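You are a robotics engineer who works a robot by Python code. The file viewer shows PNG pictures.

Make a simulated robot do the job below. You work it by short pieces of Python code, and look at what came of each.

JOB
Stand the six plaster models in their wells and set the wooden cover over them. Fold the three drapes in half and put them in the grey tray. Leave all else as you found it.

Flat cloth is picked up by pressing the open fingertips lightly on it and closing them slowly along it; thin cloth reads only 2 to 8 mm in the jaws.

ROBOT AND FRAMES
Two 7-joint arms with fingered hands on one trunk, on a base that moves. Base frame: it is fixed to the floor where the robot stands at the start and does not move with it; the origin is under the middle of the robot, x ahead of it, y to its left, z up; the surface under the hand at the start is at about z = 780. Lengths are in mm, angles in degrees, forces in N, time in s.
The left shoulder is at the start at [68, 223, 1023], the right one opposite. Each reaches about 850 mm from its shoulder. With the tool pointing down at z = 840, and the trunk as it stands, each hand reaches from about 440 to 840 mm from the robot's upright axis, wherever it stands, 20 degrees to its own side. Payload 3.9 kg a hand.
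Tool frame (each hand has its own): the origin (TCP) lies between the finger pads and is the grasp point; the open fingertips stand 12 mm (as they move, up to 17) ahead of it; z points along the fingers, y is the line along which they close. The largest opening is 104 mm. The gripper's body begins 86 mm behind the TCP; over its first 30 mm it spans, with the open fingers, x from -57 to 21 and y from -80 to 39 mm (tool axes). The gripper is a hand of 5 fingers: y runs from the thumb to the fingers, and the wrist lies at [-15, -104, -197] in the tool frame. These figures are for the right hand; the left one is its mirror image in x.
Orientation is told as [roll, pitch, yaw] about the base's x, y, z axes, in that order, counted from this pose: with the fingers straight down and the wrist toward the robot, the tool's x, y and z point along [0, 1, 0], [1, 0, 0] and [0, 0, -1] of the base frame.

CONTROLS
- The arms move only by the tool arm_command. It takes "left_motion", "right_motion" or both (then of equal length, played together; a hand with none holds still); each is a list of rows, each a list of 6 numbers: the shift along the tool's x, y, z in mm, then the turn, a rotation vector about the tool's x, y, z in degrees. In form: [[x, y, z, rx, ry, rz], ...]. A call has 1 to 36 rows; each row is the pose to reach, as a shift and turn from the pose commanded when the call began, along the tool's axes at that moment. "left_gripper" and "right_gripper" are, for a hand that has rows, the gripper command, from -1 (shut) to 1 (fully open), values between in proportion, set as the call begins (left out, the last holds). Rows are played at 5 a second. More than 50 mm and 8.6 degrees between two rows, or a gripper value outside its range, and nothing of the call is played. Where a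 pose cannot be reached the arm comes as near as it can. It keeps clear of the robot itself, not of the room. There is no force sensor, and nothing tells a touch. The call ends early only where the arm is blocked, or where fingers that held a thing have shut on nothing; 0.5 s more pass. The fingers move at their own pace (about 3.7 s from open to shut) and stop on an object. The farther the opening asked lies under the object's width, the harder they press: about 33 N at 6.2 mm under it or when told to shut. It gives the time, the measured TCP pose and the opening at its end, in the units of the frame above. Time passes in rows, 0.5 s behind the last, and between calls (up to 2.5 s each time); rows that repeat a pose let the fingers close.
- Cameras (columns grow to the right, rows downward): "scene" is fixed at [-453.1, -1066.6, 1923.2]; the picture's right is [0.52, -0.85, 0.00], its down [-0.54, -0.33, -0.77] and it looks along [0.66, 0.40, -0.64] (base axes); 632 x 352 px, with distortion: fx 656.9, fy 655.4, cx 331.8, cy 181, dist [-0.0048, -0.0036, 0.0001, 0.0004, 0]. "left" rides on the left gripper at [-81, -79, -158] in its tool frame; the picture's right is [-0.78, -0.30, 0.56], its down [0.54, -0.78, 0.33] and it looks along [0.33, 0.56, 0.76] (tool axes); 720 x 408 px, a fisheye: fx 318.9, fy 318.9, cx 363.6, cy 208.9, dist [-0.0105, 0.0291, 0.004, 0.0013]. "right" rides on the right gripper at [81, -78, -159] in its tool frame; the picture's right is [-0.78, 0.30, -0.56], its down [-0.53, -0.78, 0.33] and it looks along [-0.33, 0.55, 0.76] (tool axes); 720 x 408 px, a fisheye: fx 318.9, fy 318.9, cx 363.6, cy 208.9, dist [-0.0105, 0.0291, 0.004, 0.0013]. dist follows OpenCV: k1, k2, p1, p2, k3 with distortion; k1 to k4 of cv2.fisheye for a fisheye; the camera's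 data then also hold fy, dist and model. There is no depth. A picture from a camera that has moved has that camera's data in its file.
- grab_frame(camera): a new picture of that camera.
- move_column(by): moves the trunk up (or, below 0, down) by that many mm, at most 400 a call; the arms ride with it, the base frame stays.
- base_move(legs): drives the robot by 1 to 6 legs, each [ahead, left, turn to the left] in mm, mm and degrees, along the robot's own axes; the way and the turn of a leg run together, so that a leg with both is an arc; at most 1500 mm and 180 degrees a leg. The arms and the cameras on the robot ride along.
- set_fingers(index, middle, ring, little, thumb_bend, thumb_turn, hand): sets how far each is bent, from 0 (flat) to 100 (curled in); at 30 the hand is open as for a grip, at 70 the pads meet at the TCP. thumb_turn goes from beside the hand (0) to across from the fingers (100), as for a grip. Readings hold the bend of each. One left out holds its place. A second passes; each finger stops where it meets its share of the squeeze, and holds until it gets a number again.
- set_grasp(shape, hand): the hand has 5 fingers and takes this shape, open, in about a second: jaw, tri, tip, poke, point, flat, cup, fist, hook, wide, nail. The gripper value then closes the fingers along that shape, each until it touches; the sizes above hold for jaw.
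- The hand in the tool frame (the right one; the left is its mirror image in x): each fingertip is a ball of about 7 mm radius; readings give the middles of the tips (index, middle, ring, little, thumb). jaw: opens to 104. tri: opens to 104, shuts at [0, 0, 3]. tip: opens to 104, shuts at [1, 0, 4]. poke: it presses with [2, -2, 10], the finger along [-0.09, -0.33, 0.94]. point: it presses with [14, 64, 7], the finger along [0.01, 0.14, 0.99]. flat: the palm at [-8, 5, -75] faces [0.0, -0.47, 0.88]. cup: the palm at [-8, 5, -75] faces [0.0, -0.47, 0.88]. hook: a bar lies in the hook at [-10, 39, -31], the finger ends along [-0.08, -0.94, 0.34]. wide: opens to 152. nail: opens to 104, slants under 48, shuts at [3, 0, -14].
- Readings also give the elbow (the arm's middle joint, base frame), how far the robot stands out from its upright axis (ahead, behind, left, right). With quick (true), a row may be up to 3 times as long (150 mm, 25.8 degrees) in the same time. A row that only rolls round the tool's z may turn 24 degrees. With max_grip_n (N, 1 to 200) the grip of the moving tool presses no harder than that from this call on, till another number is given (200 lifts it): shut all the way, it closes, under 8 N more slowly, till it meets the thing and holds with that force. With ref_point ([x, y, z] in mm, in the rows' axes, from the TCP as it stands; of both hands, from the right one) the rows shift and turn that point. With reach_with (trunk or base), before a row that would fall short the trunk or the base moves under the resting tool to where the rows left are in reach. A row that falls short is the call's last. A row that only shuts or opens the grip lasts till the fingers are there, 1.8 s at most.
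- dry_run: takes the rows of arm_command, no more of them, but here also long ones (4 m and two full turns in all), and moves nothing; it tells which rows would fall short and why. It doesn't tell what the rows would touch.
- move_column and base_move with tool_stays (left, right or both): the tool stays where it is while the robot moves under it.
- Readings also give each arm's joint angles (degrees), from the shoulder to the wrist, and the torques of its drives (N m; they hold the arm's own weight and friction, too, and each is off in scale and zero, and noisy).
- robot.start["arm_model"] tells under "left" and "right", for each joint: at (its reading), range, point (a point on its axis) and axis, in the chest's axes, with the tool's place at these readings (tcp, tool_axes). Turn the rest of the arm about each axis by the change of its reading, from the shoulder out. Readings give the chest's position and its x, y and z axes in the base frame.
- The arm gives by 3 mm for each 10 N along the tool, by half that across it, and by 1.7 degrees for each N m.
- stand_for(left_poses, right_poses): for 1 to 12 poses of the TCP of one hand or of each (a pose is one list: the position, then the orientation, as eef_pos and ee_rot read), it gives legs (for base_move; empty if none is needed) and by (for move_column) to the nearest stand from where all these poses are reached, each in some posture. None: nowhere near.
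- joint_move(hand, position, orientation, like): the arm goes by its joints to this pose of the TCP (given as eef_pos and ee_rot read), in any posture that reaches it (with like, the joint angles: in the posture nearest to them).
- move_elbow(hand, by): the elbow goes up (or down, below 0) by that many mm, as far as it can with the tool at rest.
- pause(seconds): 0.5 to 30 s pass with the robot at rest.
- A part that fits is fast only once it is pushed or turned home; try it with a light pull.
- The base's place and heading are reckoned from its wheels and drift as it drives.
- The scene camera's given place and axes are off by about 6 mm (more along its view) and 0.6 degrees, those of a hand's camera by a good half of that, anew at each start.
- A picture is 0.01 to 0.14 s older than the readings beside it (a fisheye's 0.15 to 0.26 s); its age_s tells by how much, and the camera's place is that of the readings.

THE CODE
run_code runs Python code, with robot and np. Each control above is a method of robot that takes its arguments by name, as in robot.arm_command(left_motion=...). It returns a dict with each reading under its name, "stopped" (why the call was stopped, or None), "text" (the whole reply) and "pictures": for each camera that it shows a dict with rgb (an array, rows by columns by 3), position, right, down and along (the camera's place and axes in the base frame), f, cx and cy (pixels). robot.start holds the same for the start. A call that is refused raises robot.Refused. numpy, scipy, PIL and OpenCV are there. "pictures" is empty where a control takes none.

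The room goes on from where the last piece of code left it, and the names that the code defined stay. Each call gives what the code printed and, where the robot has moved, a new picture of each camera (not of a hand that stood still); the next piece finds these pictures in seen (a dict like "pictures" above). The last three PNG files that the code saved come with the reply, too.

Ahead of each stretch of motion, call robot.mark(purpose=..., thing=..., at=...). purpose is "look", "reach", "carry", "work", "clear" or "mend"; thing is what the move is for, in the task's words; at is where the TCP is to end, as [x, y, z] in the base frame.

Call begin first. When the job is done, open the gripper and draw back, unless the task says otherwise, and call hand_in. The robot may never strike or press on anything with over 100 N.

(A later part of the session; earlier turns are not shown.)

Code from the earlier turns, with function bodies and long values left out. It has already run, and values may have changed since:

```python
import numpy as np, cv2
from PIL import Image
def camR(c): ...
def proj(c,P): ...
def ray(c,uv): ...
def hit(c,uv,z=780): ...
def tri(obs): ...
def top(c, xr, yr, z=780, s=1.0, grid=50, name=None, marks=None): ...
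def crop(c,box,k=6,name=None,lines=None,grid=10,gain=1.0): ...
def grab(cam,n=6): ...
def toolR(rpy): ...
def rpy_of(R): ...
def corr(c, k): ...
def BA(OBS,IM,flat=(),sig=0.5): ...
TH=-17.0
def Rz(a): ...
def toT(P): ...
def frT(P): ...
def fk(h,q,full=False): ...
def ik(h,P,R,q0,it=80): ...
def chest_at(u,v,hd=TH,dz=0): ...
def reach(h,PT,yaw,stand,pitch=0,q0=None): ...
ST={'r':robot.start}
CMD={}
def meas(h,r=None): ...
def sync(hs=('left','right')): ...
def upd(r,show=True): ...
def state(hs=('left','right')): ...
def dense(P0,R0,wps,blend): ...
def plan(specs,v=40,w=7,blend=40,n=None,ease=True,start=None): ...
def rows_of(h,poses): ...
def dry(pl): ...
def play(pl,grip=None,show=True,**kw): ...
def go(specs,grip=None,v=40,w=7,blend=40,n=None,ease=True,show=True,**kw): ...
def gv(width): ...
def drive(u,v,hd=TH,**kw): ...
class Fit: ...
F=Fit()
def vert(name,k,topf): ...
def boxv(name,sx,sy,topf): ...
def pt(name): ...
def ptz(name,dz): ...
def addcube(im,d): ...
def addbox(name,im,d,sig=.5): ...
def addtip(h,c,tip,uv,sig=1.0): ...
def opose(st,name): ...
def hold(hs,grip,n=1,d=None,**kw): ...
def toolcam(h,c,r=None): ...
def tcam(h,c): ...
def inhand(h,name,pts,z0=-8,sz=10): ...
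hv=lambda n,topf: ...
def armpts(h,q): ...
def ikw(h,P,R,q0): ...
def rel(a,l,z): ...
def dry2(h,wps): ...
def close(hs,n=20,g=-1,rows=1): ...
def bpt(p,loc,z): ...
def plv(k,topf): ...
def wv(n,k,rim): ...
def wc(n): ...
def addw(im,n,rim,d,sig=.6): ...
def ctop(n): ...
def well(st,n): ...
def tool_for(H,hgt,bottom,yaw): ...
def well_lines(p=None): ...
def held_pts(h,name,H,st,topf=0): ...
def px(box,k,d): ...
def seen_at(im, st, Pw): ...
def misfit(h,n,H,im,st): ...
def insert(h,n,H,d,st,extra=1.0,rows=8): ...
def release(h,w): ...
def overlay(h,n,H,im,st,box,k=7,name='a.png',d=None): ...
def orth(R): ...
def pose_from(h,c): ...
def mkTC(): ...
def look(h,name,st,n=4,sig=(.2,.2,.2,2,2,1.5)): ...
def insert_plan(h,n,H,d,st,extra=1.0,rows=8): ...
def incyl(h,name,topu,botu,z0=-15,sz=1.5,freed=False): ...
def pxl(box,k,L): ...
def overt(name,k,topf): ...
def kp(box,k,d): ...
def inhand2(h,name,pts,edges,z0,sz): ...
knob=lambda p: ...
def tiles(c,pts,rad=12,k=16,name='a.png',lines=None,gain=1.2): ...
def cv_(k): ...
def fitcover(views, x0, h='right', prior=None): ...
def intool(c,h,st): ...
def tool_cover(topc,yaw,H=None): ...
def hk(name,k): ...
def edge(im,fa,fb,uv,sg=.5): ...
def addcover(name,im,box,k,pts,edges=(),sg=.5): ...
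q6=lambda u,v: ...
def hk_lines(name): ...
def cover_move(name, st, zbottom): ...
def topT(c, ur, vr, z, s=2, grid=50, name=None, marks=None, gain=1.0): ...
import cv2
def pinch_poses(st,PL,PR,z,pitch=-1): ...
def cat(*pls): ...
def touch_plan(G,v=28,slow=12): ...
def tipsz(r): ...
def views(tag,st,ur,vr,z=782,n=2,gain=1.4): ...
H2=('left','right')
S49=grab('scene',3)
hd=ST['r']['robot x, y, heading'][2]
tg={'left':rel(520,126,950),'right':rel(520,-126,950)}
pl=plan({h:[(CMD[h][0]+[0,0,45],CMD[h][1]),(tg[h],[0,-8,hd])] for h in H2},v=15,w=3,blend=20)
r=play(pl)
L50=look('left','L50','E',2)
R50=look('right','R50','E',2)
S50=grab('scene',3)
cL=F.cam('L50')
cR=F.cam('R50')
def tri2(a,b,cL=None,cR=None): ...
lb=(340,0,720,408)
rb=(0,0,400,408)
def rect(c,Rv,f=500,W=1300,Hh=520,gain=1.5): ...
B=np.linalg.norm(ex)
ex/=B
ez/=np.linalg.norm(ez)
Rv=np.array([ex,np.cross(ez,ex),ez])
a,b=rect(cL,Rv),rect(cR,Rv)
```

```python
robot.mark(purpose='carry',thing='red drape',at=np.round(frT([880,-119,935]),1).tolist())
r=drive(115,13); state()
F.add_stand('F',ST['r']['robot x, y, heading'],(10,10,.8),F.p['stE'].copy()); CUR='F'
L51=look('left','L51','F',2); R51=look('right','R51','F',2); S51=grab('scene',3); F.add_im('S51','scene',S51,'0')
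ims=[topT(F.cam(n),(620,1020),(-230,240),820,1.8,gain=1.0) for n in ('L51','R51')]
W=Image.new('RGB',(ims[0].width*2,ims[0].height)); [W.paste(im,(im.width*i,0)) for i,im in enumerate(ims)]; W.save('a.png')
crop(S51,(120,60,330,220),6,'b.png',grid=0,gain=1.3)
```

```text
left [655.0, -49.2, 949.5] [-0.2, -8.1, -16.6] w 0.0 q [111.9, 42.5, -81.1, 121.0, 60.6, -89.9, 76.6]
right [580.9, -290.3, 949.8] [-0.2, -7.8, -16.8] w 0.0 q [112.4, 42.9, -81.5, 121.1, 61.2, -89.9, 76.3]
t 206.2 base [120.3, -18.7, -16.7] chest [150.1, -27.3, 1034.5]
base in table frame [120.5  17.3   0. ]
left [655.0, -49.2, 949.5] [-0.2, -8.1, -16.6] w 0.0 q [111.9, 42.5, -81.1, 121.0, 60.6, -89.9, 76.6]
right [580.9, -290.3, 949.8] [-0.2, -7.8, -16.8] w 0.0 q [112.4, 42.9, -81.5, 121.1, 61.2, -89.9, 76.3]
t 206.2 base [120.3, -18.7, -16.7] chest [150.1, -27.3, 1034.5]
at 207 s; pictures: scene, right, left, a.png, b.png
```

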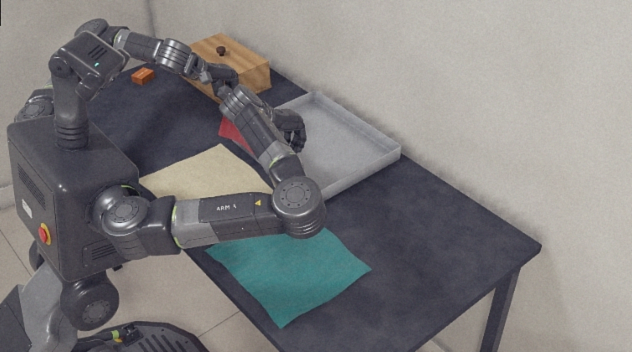

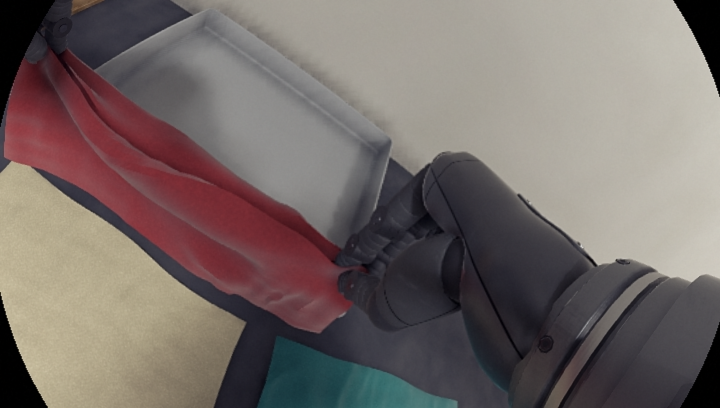

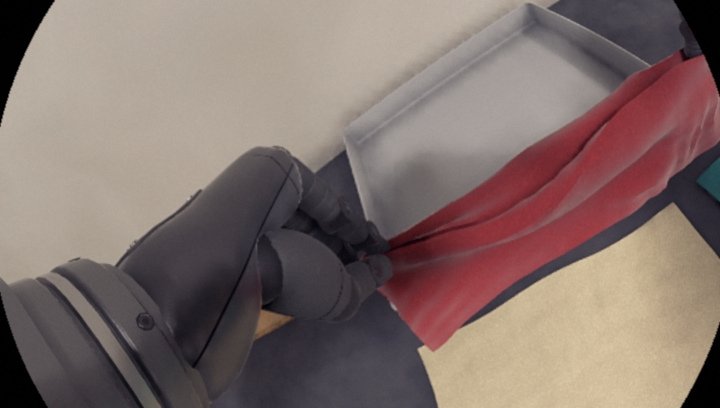

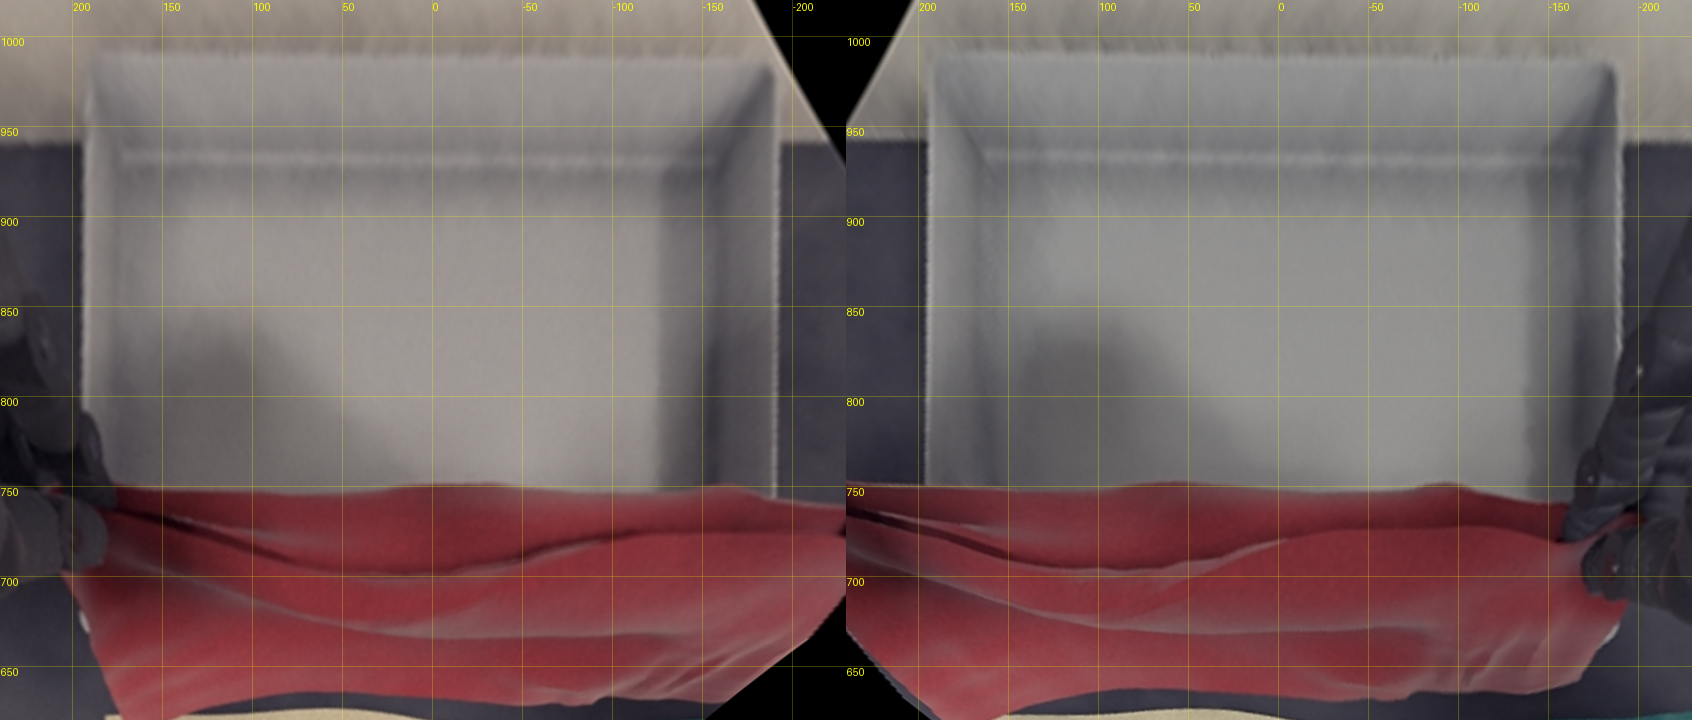

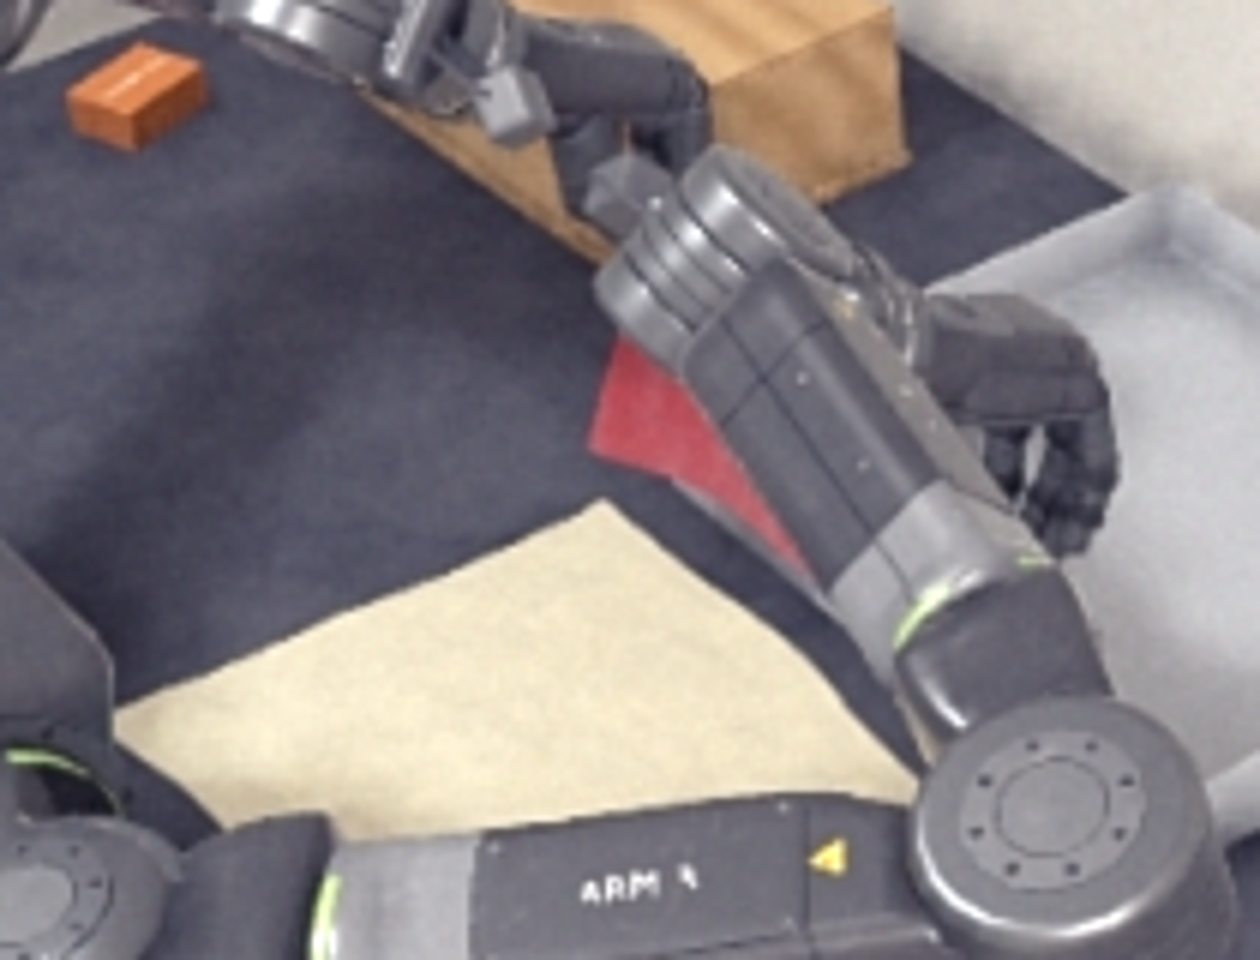

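```python
F.p['stF'][:2]+=frT([0,5.5,0])[:2]
def WP(st,u,v,z): return F.o_of(st,frT([u,v,z]))
def yawW(st): return TH-F.p['st'+st][2]
def path2(st,pts,vc,half):
    # pts: (u,z,pitch); both hands, side by side
    return {h:[(WP(st,u,vc+s*half,z),[0,p,yawW(st)]) for u,z,p in pts] for h,s in (('left',1),('right',-1))}
sync(); print([toT(F.w_of('F',CMD[h][0])) for h in H2])
pa=plan(path2('F',[(730,945,-12),(915,925,-18),(905,885,-18)],5,126),v=30,w=4,blend=45,ease=False)
st_={h:pa[h][-1] for h in H2}
pb=plan(path2('F',[(890,871,-18),(805,862,-17),(765,835,-16),(745,806,-15)],5,126),v=14,w=4,blend=20,start=st_)
pl=cat(pa,pb); print(len(pl['left'])); print(dry(pl))
print([np.round(toT(F.w_of('F',p[0]))[[0,2]]).astype(int).tolist() for p in pl['left']])
```

```text
[array([644.5, 142.4, 949.6]), array([ 642.5, -109.8,  949.9])]
27
every row is in reach
left fingertips at the last pose, as now bent (base frame): [[757.0, -99.0, 803.0], [751.0, -78.0, 804.0], [756.0, -63.0, 806.0], [759.0, -47.0, 818.0], [744.0, -92.0, 804.0]]
right fingertips at the last pose, as now bent (base frame): [[679.0, -324.0, 803.0], [674.0, -340.0, 802.0], [668.0, -357.0, 806.0], [662.0, -371.0, 819.0], [666.0, -327.0, 802.0]]
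[[672, 948], [699, 947], [726, 945], [753, 942], [780, 940], [807, 937], [835, 934], [862, 931], [889, 927], [910, 912], [905, 885], [900, 881], [890, 873], [877, 870], [864, 868], [852, 867], [839, 866], [826, 864], [813, 862], [801, 858], [790, 852], [779, 844], [769, 836], [760, 827], [752, 817], [747, 809], [745, 806]]
at 208 s; pictures: scene
```

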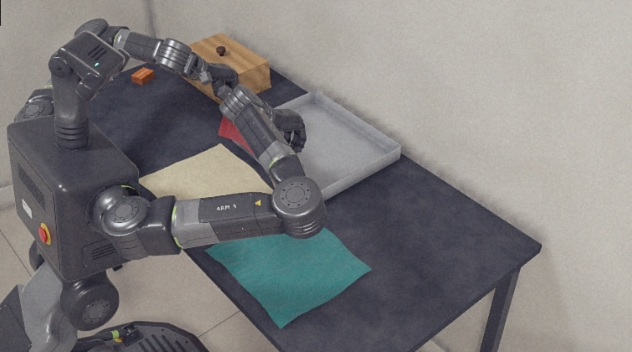

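```python
pl={h:[((CMD[h][0]*.6+pl[h][0][0]*.4),CMD[h][1])]+pl[h] for h in H2}
robot.mark(purpose='carry',thing='red drape',at=np.round(pl['right'][-1][0],1).tolist())
r=play(pl); tipsz(r)
views('52','F',(640,1000),(-210,220),z=787,gain=1.1)
S52=grab('scene',3); crop(S52,(200,70,410,215),6,'b.png',grid=0,gain=1.2)
```

```text
left [747.4, -89.1, 806.9] [0.0, -15.3, -16.8] w 0.0 q [94.3, 36.9, -90.8, 105.9, 31.6, -71.5, 79.7]
right [675.7, -330.9, 806.9] [0.1, -15.4, -16.7] w 0.0 q [93.0, 40.9, -89.3, 106.9, 31.7, -69.4, 77.2]
t 213.6 base [120.4, -18.7, -16.7] chest [150.5, -27.7, 1033.7]
left err [-0.6  0.1  0.9] rows 28
right err [ 0.  -0.3  0.9] rows 28
left w 0.0 dz 0.9 tips (u,v,zlow) [[756.4, 124.4, 796.5], [743.7, 141.5, 797.8], [744.4, 157.2, 799.3], [741.8, 126.9, 797.6]]
right w 0.0 dz 0.9 tips (u,v,zlow) [[746.3, -113.3, 798.0], [746.1, -131.8, 796.7], [745.1, -149.2, 800.4], [735.2, -121.2, 796.2]]
at 214 s; pictures: scene, right, left, a.png, b.png
```

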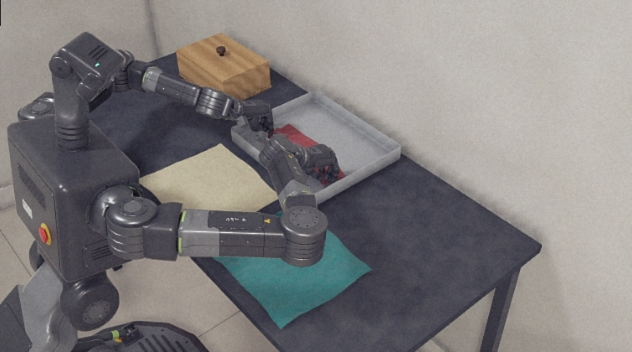

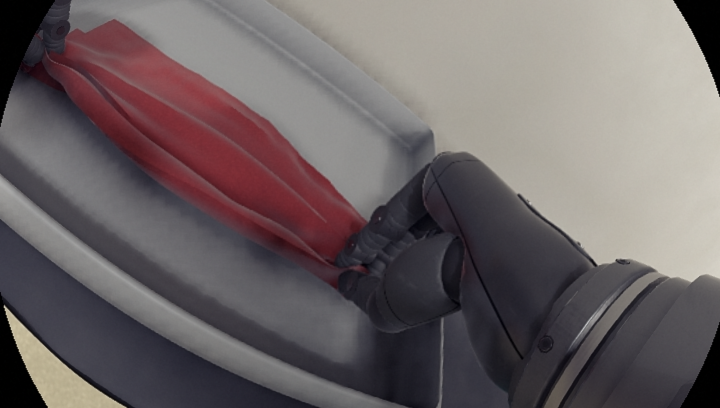

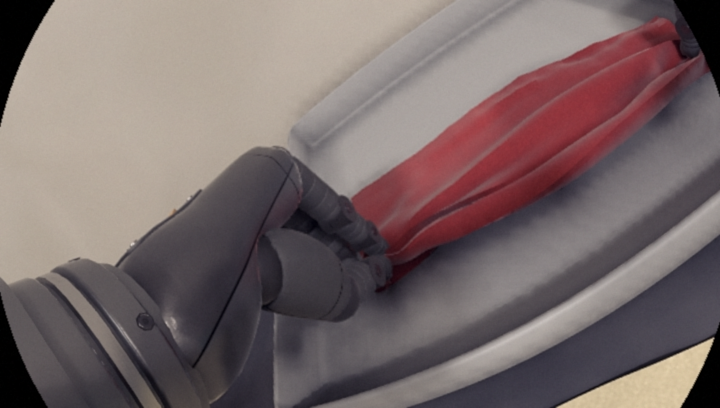

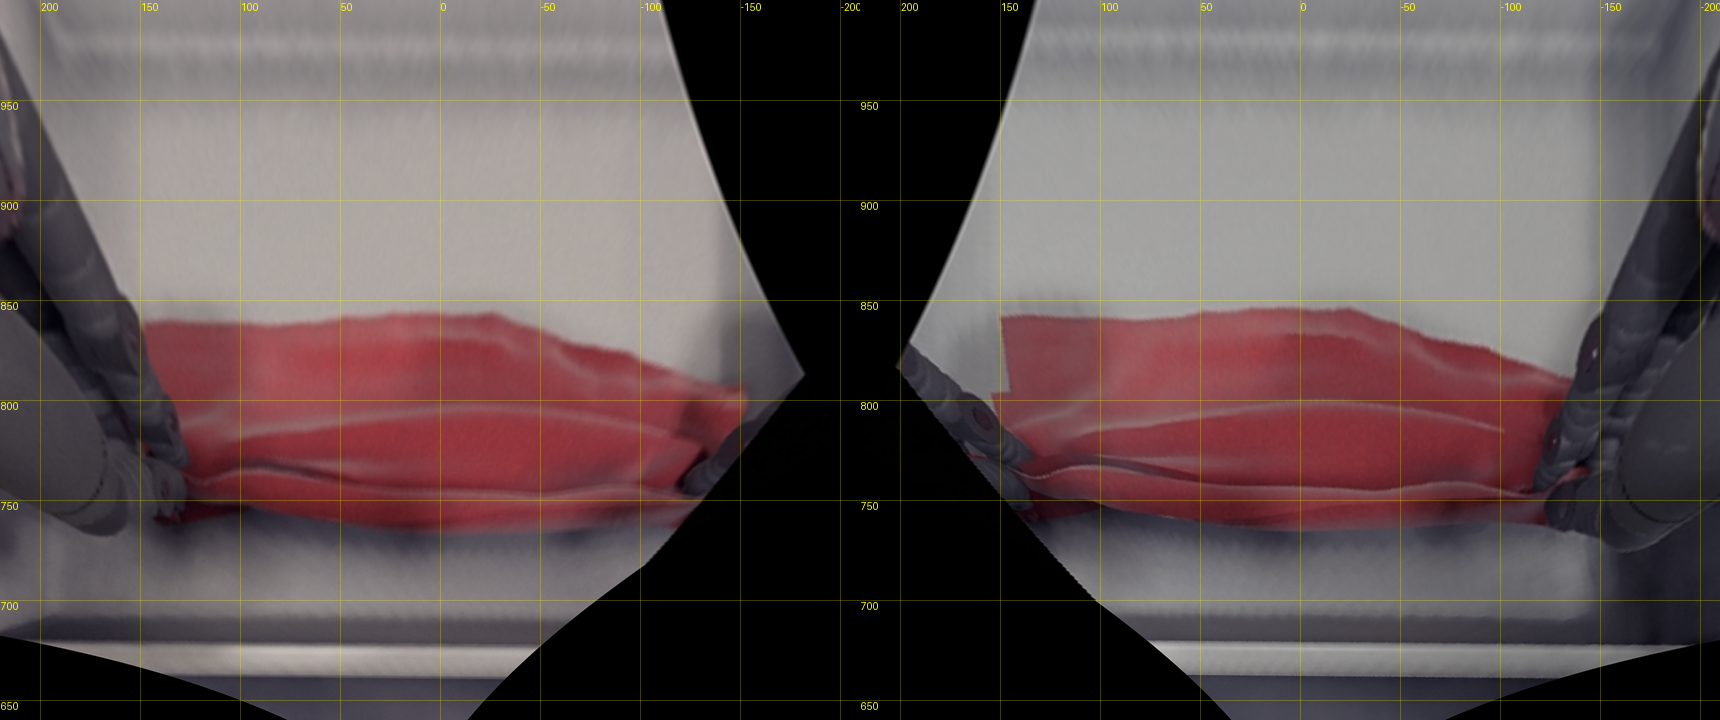

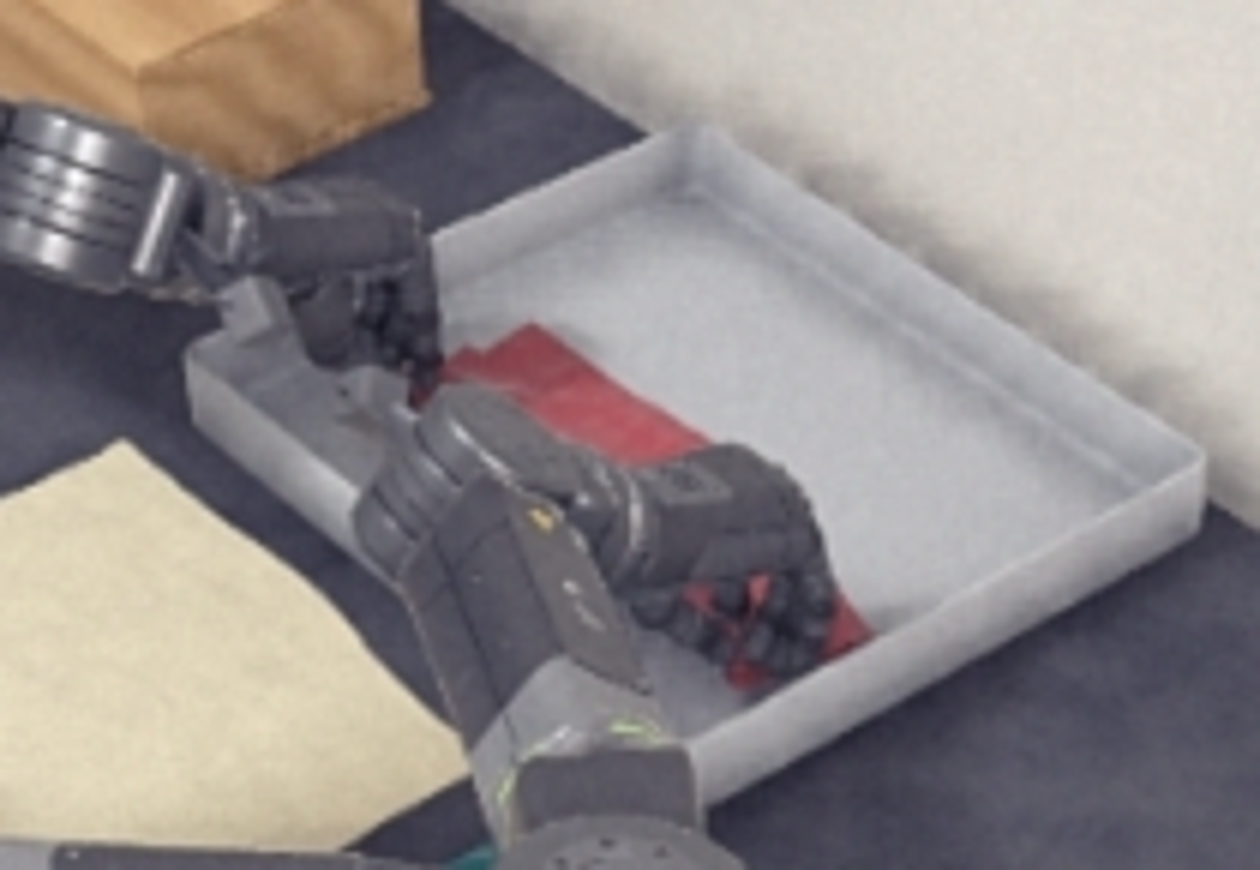

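```python
robot.mark(purpose='clear',thing='red drape',at=np.round(CMD['right'][0]+[0,0,70],1).tolist())
r=upd(robot.arm_command(left_motion=[[0]*6],right_motion=[[0]*6],left_gripper=gv(50),right_gripper=gv(50)),H2); tipsz(r)
views('53','F',(640,1000),(-210,220),z=787,gain=1.1); Image.open('a.png').save('b.png')
r=go({h:[(CMD[h][0]+[0,0,70],CMD[h][1])] for h in H2},v=20)
views('54','F',(640,1000),(-210,220),z=787,gain=1.1)
S54=grab('scene',3); crop(S54,(200,70,410,215),6,'c.png',grid=0,gain=1.2)
```

```text
left [747.7, -89.0, 806.0] [0.0, -15.2, -16.8] w 49.8 q [94.3, 36.9, -90.8, 105.8, 31.7, -71.5, 79.6]
right [675.6, -330.4, 806.2] [0.1, -15.1, -16.7] w 49.4 q [93.1, 40.8, -89.3, 106.8, 32.1, -69.5, 77.0]
t 215.0 base [120.3, -18.7, -16.7] chest [150.8, -27.8, 1033.5]
left w 49.8 dz 0.0 tips (u,v,zlow) [[776.7, 125.6, 804.1], [777.0, 142.3, 804.0], [776.8, 159.1, 807.4], [713.7, 131.6, 787.5]]
right w 49.4 dz 0.2 tips (u,v,zlow) [[777.5, -114.7, 803.9], [776.0, -131.5, 803.6], [777.3, -150.2, 808.4], [713.9, -120.7, 788.1]]
left [748.1, -89.1, 876.1] [0.0, -15.1, -16.8] w 49.8 q [101.2, 37.0, -87.4, 106.4, 40.6, -75.4, 75.1]
right [675.6, -330.7, 875.9] [0.1, -15.1, -16.7] w 50.2 q [100.9, 41.0, -86.9, 107.6, 41.3, -73.3, 72.9]
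t 217.0 base [120.3, -18.7, -16.7] chest [150.3, -27.7, 1035.0]
left err [0.1 0.1 0.1] rows 6
right err [-0.1 -0.1 -0.1] rows 6
at 218 s; pictures: scene, right, left, b.png, a.png, c.png
```

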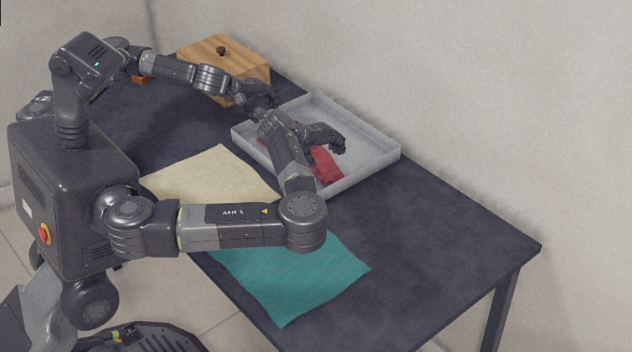

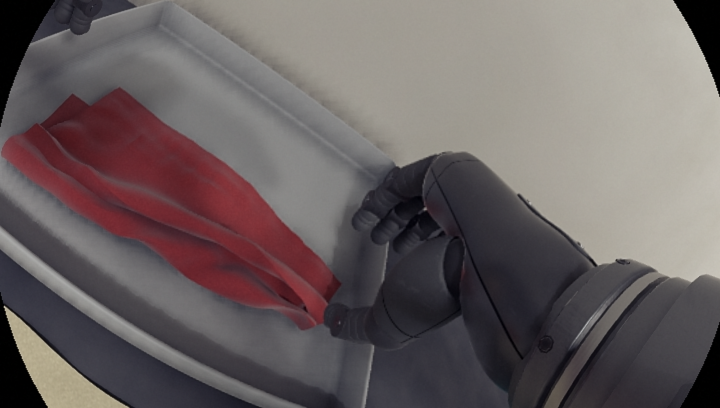

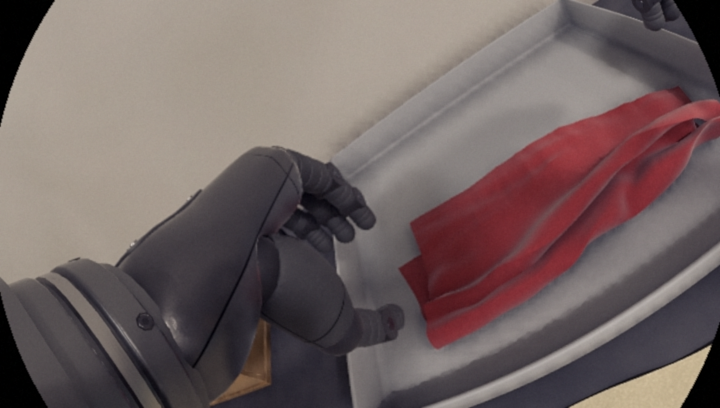

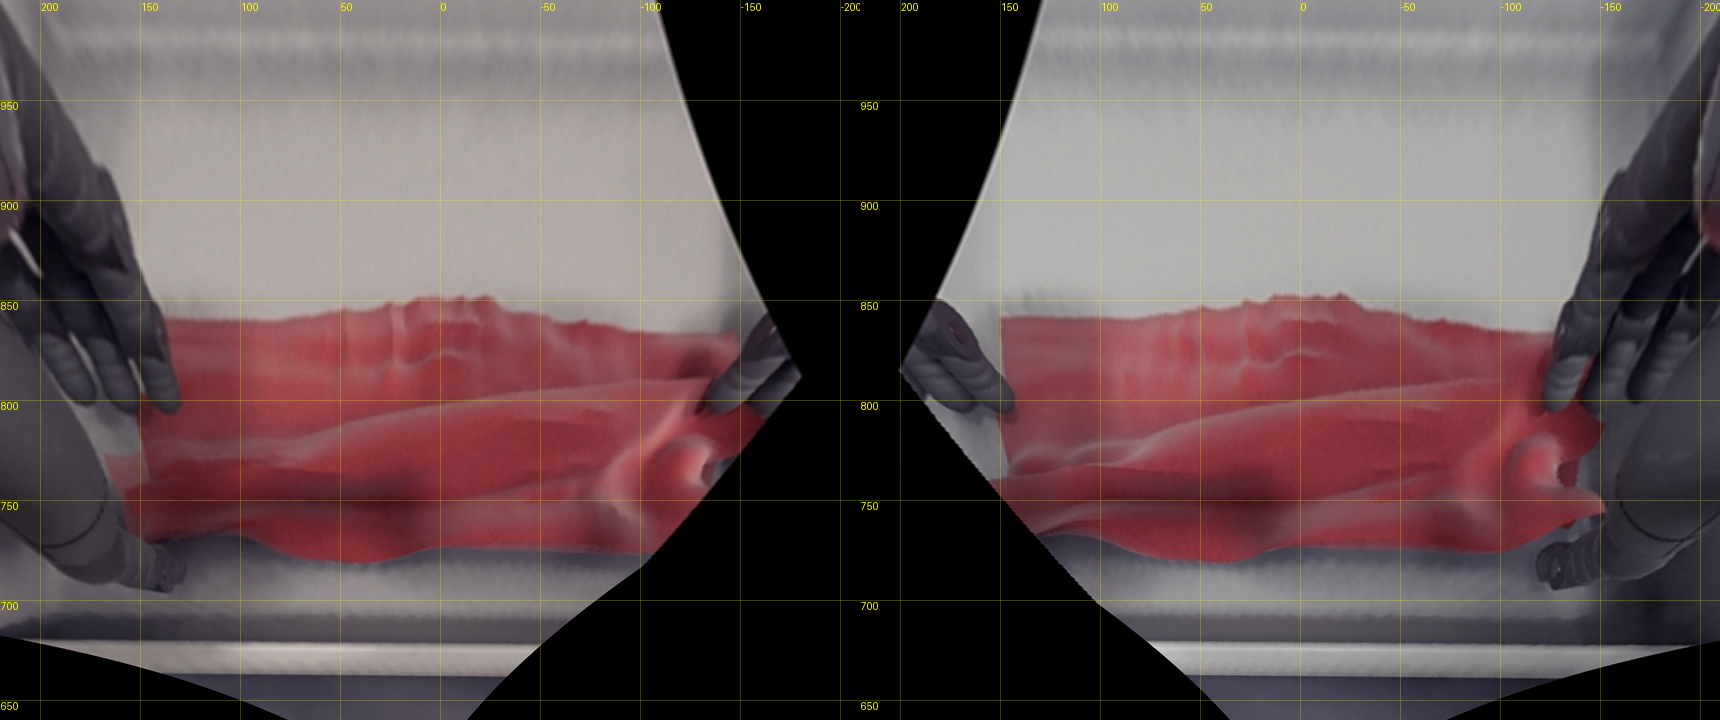

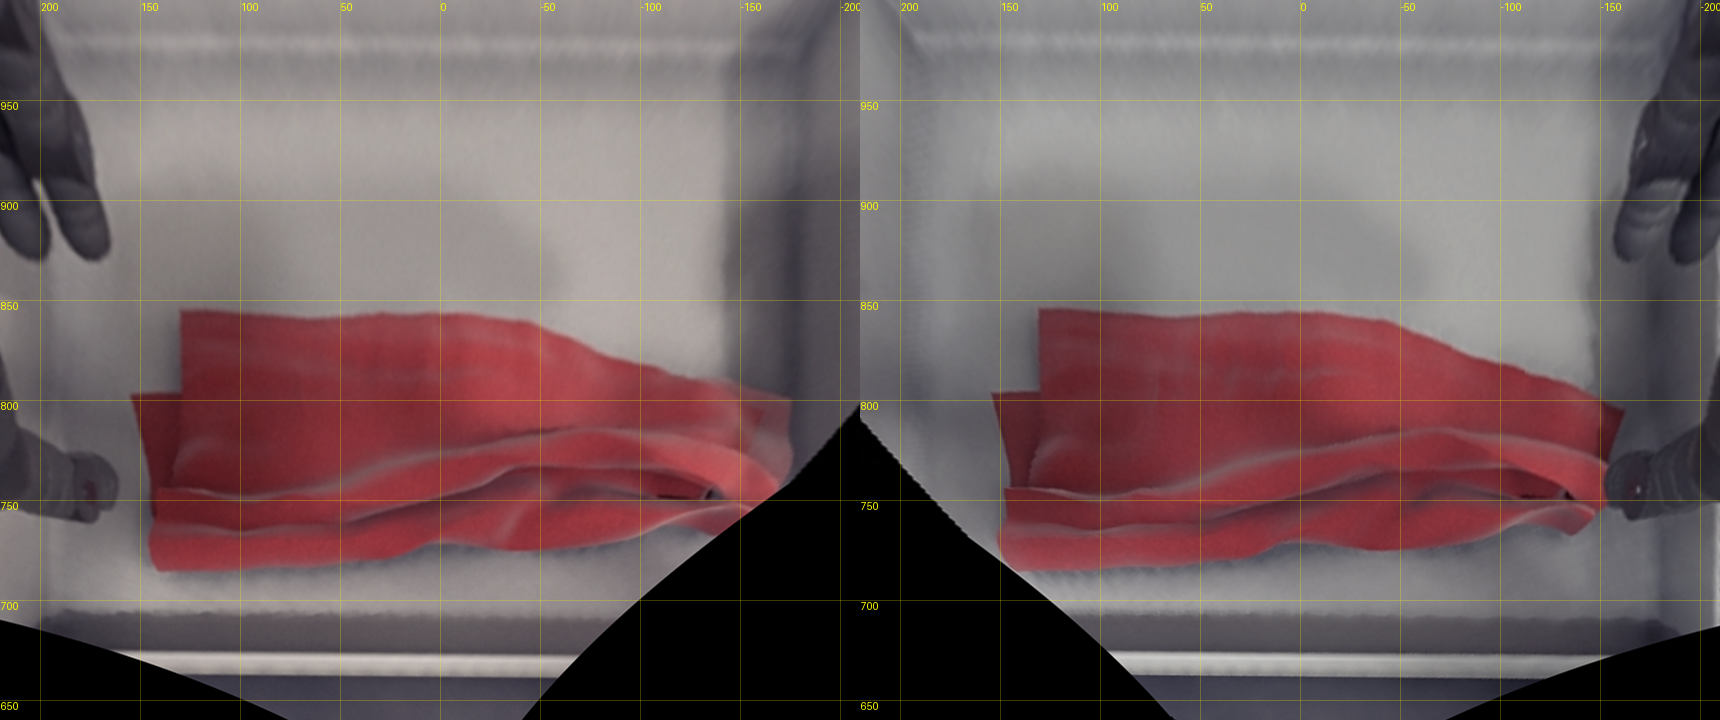

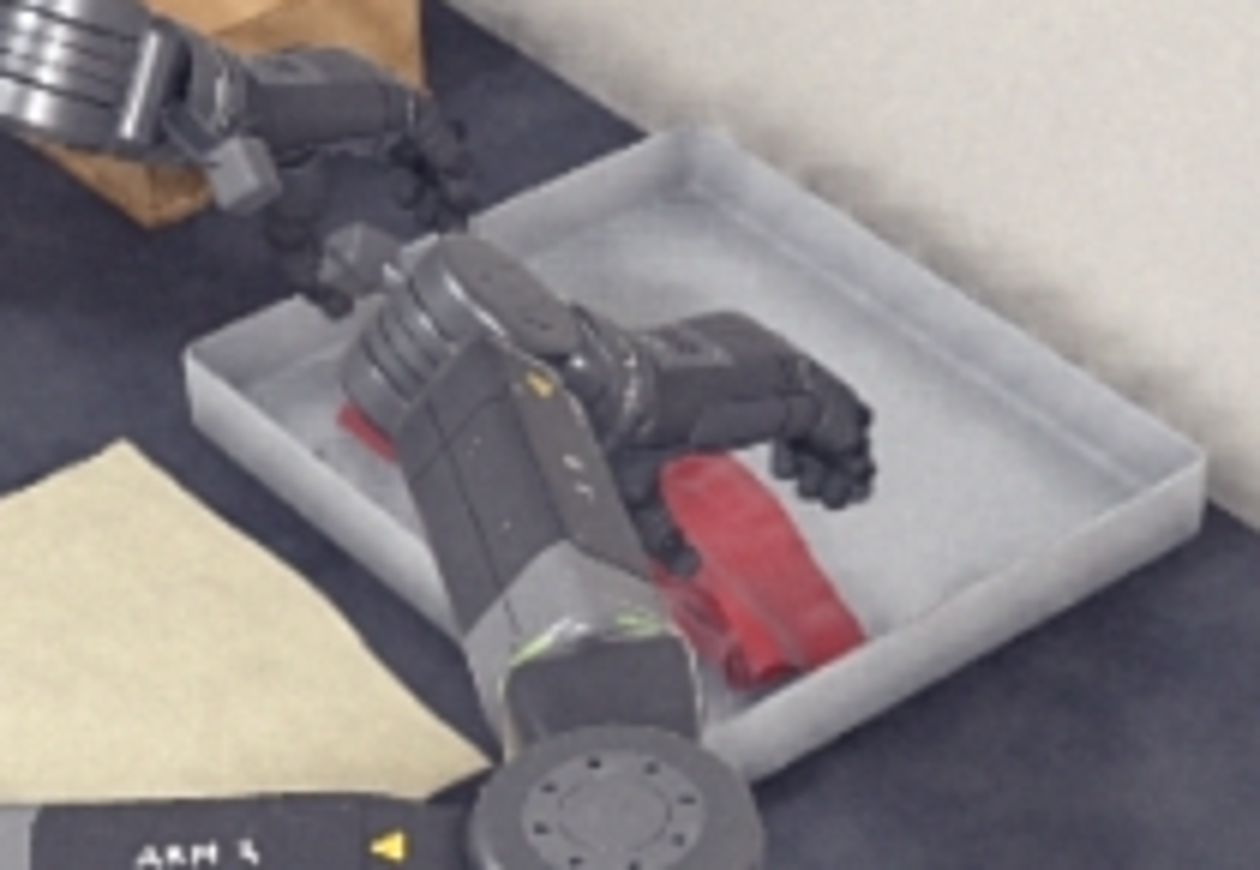

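```python
views('55','F',(680,900),(-200,190),z=787,n=4,gain=1.3)
ims=[topT(F.cam(c+'55'),(690,880),(-195,175),787,4,gain=1.5) for c in 'LR']
W=Image.new('RGB',(ims[0].width,ims[0].height*2)); [W.paste(im,(0,im.height*i)) for i,im in enumerate(ims)]; W.save('a.png')
crop(F.cam('R55'),(200,200,380,360),7,'b.png',grid=0,gain=1.8); crop(F.cam('L55'),(590,60,720,200),8,'c.png',grid=0,gain=1.6)
print(toT(F.cam('L55')['position']),toT(F.cam('R55')['position']))
```

```text
[ 630.6   54.  1007.3] [ 626.4  -42.2 1011.9]
at 218 s; pictures: a.png, b.png, c.png
```

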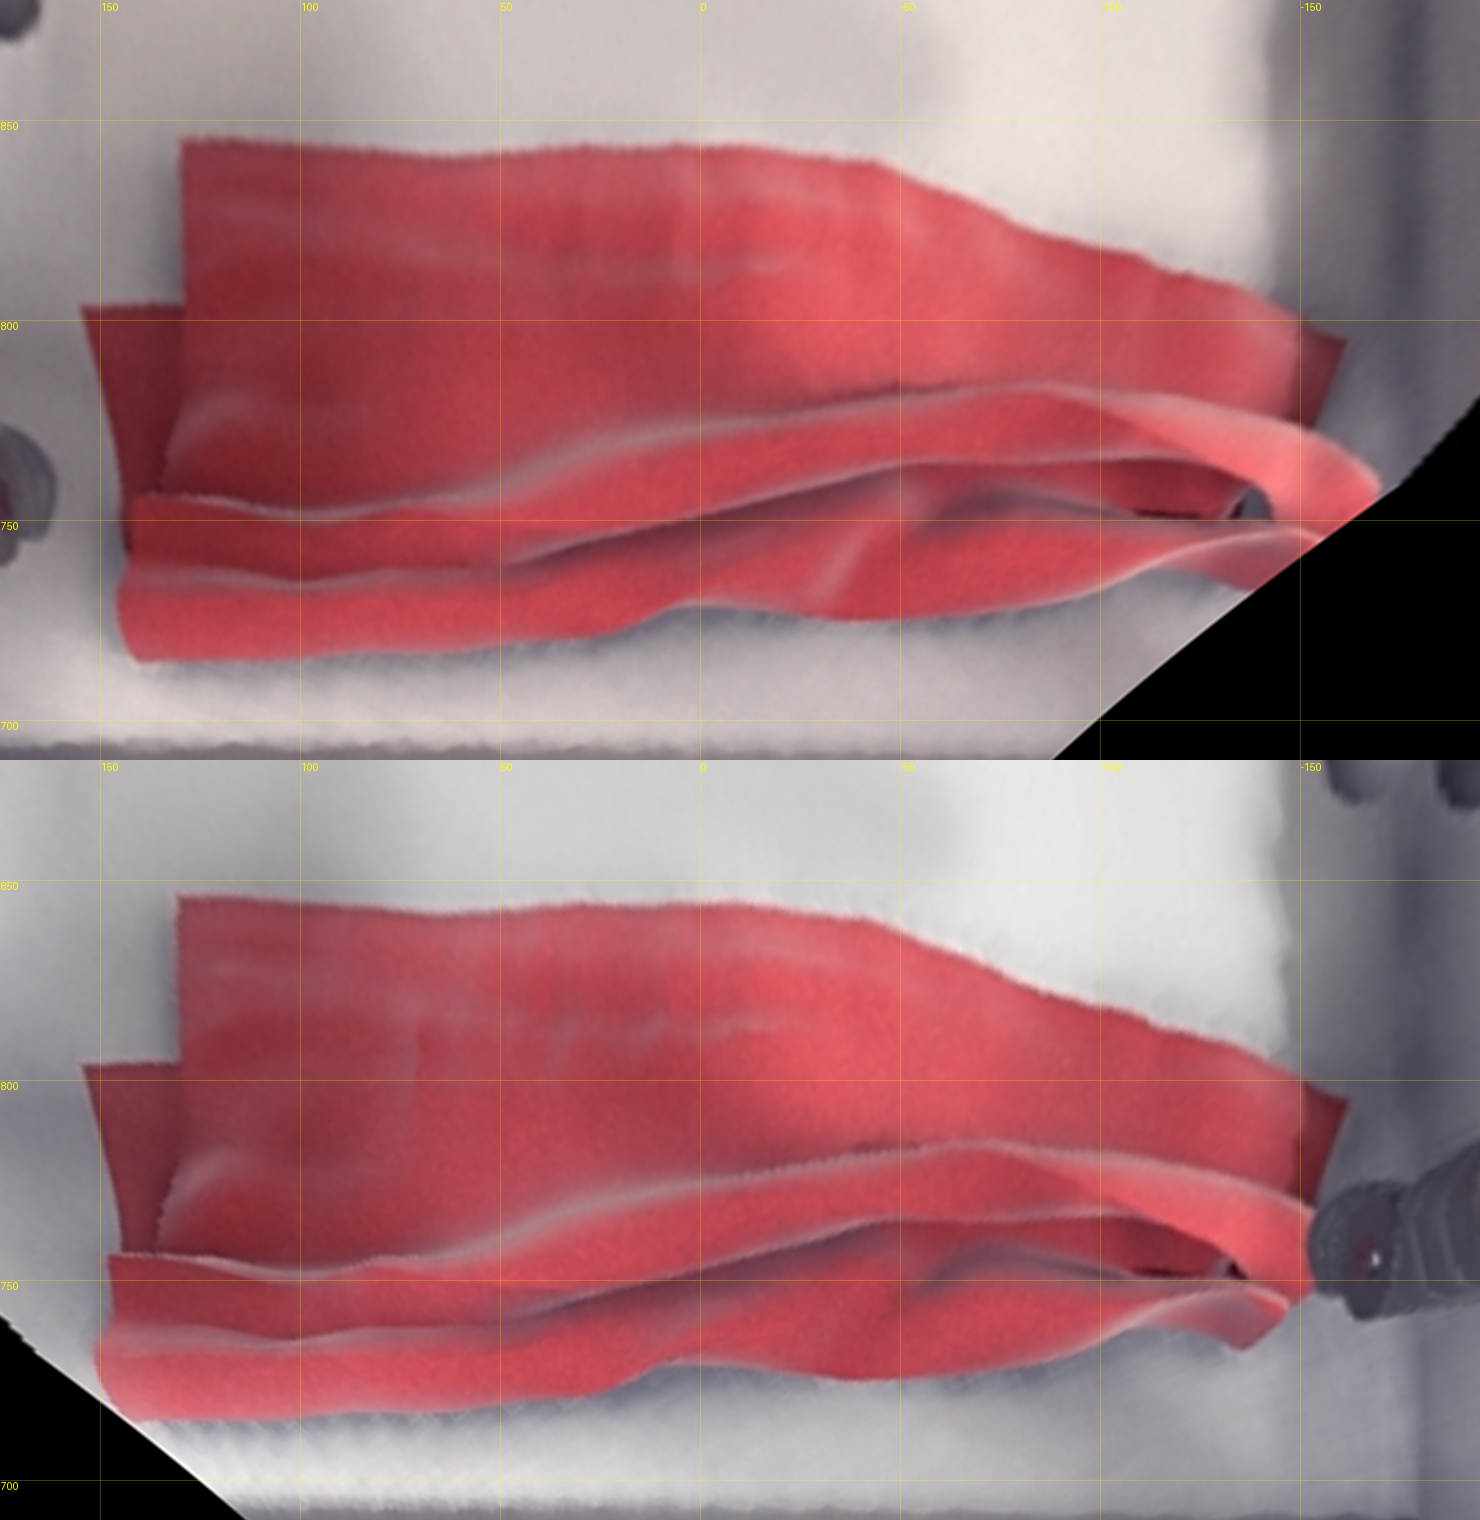

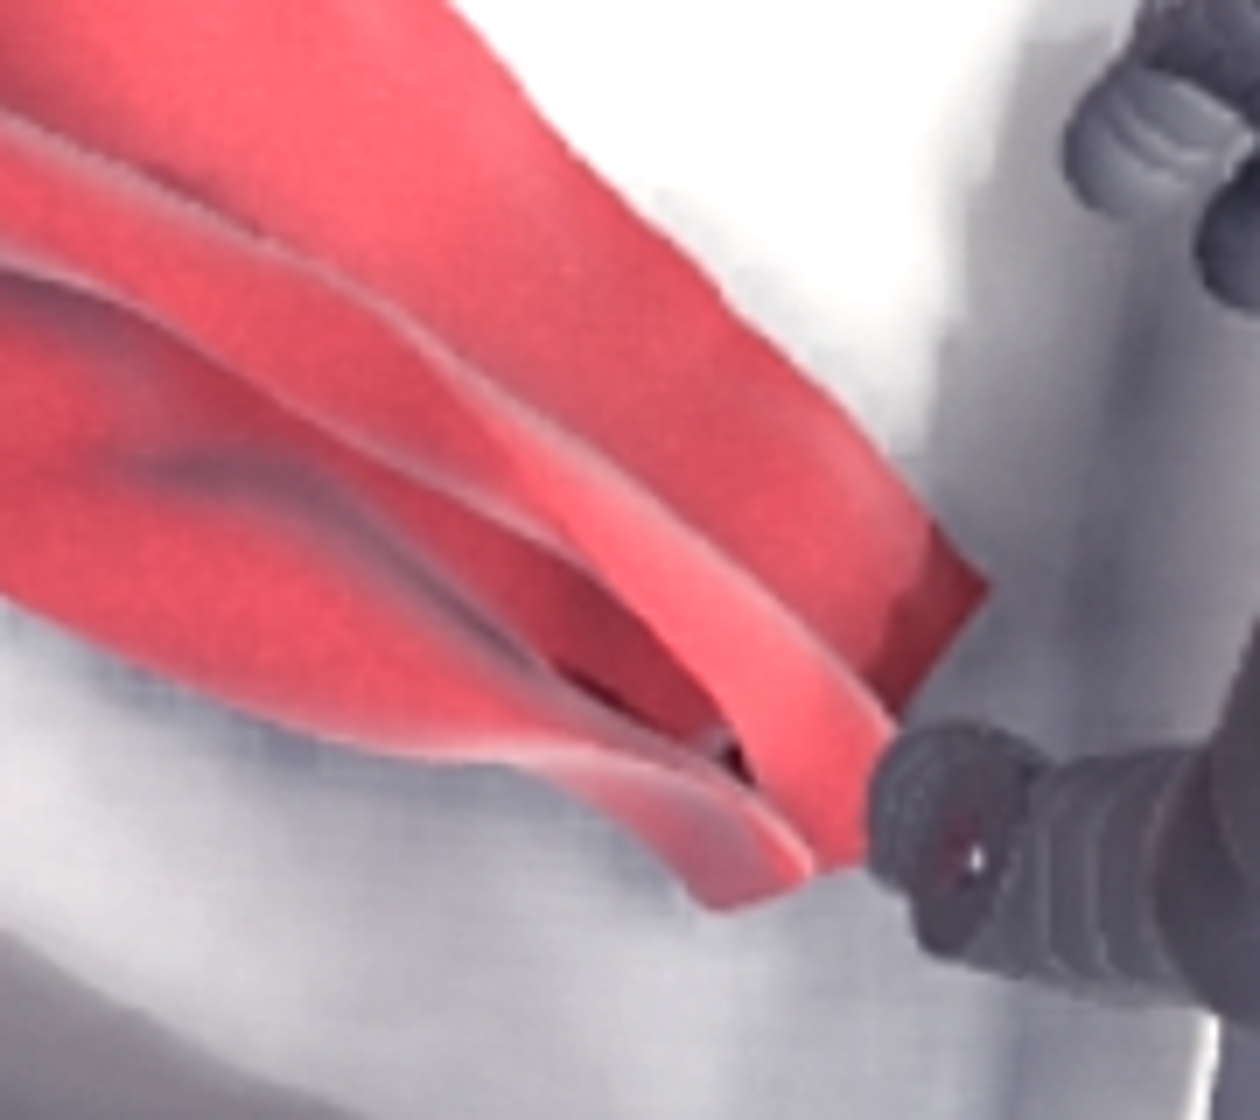

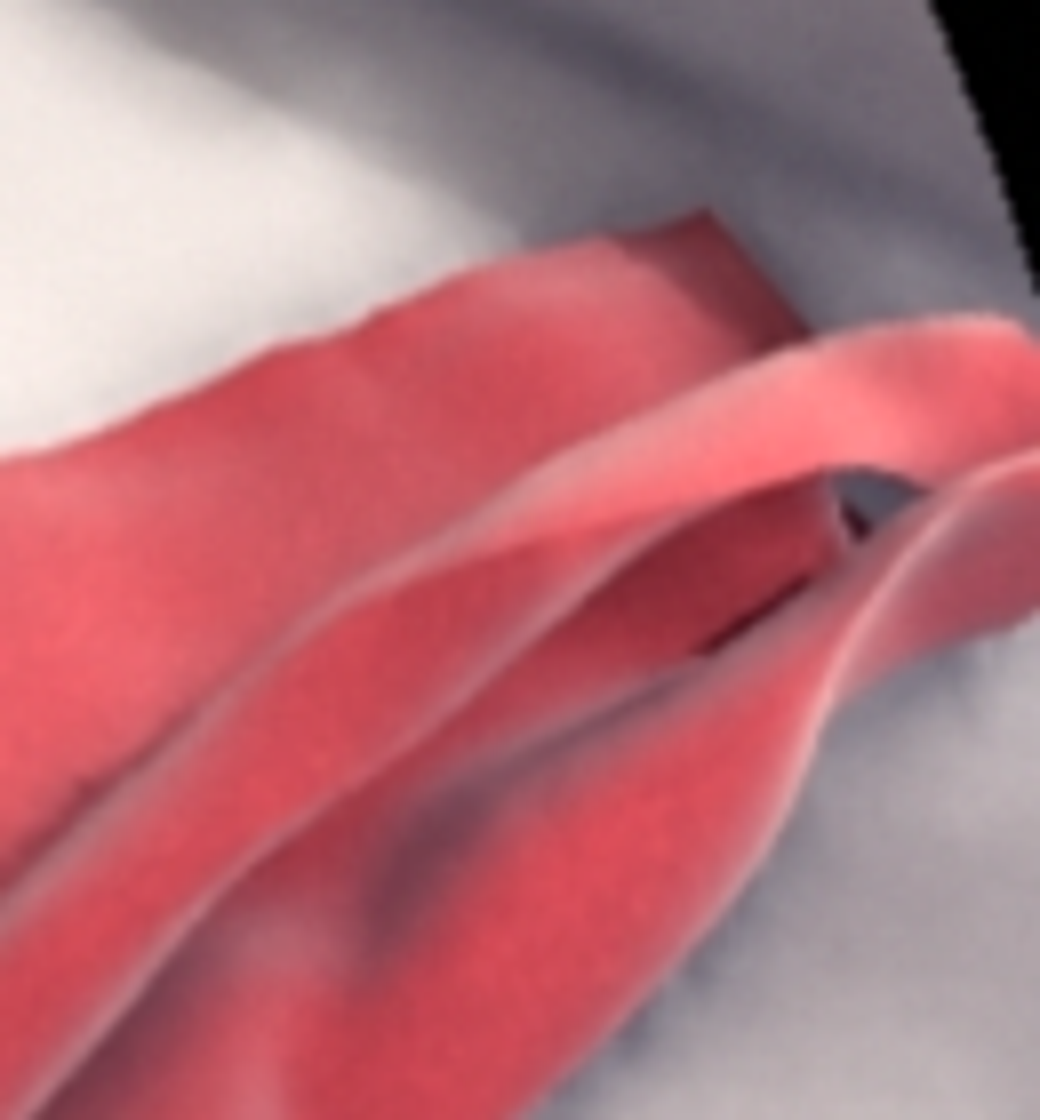

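```python
sync()
Gl=(WP('F',828,110,794.3),[0,0,yawW('F')])
robot.mark(purpose='mend',thing='red drape',at=np.round(Gl[0],1).tolist())
p1=plan({'left':[(Gl[0]+[0,0,45],Gl[1]),(Gl[0]+[0,0,12],Gl[1])]},v=22,w=4,blend=20,ease=False)
p2={'left':[(Gl[0]+[0,0,dz],toolR(Gl[1])) for dz in (5,1.5,0,0)]}
pl=cat(p1,p2); print(dry(pl))
r=play(pl,grip={'left':gv(38)}); tipsz(r); print(r['left_joint torques'])
views('56','F',(680,920),(-200,200),z=787,gain=1.2)
crop(F.cam('L56'),(320,140,500,340),6,'b.png',grid=0,gain=1.5)
```

```text
every row is in reach
left fingertips at the last pose, as now bent (base frame): [[850.0, -147.0, 790.0], [855.0, -131.0, 790.0], [861.0, -115.0, 794.0], [867.0, -101.0, 806.0], [790.0, -123.0, 791.0]]
left [822.1, -133.1, 797.7] [0.0, 0.1, -16.8] w 38.8 q [96.7, 20.5, -87.3, 68.5, 56.1, -65.5, 54.5]
t 219.9 base [120.3, -18.7, -16.7] chest [150.0, -28.0, 1034.5]
left err [0.6 0.  3.4] rows 10
left w 38.8 dz 3.4 tips (u,v,zlow) [[854.4, 103.9, 787.6], [855.3, 121.5, 786.7], [856.1, 138.1, 790.0], [802.2, 110.4, 788.3]]
right w 50.2 dz -0.2 tips (u,v,zlow) [[777.3, -115.3, 873.3], [775.8, -132.1, 873.0], [777.1, -150.8, 877.8], [713.7, -121.3, 857.5]]
[13.85, -0.43, 4.63, 0.41, -0.09, 0.05, 0.03]
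at 220 s; pictures: scene, left, a.png, b.png
```

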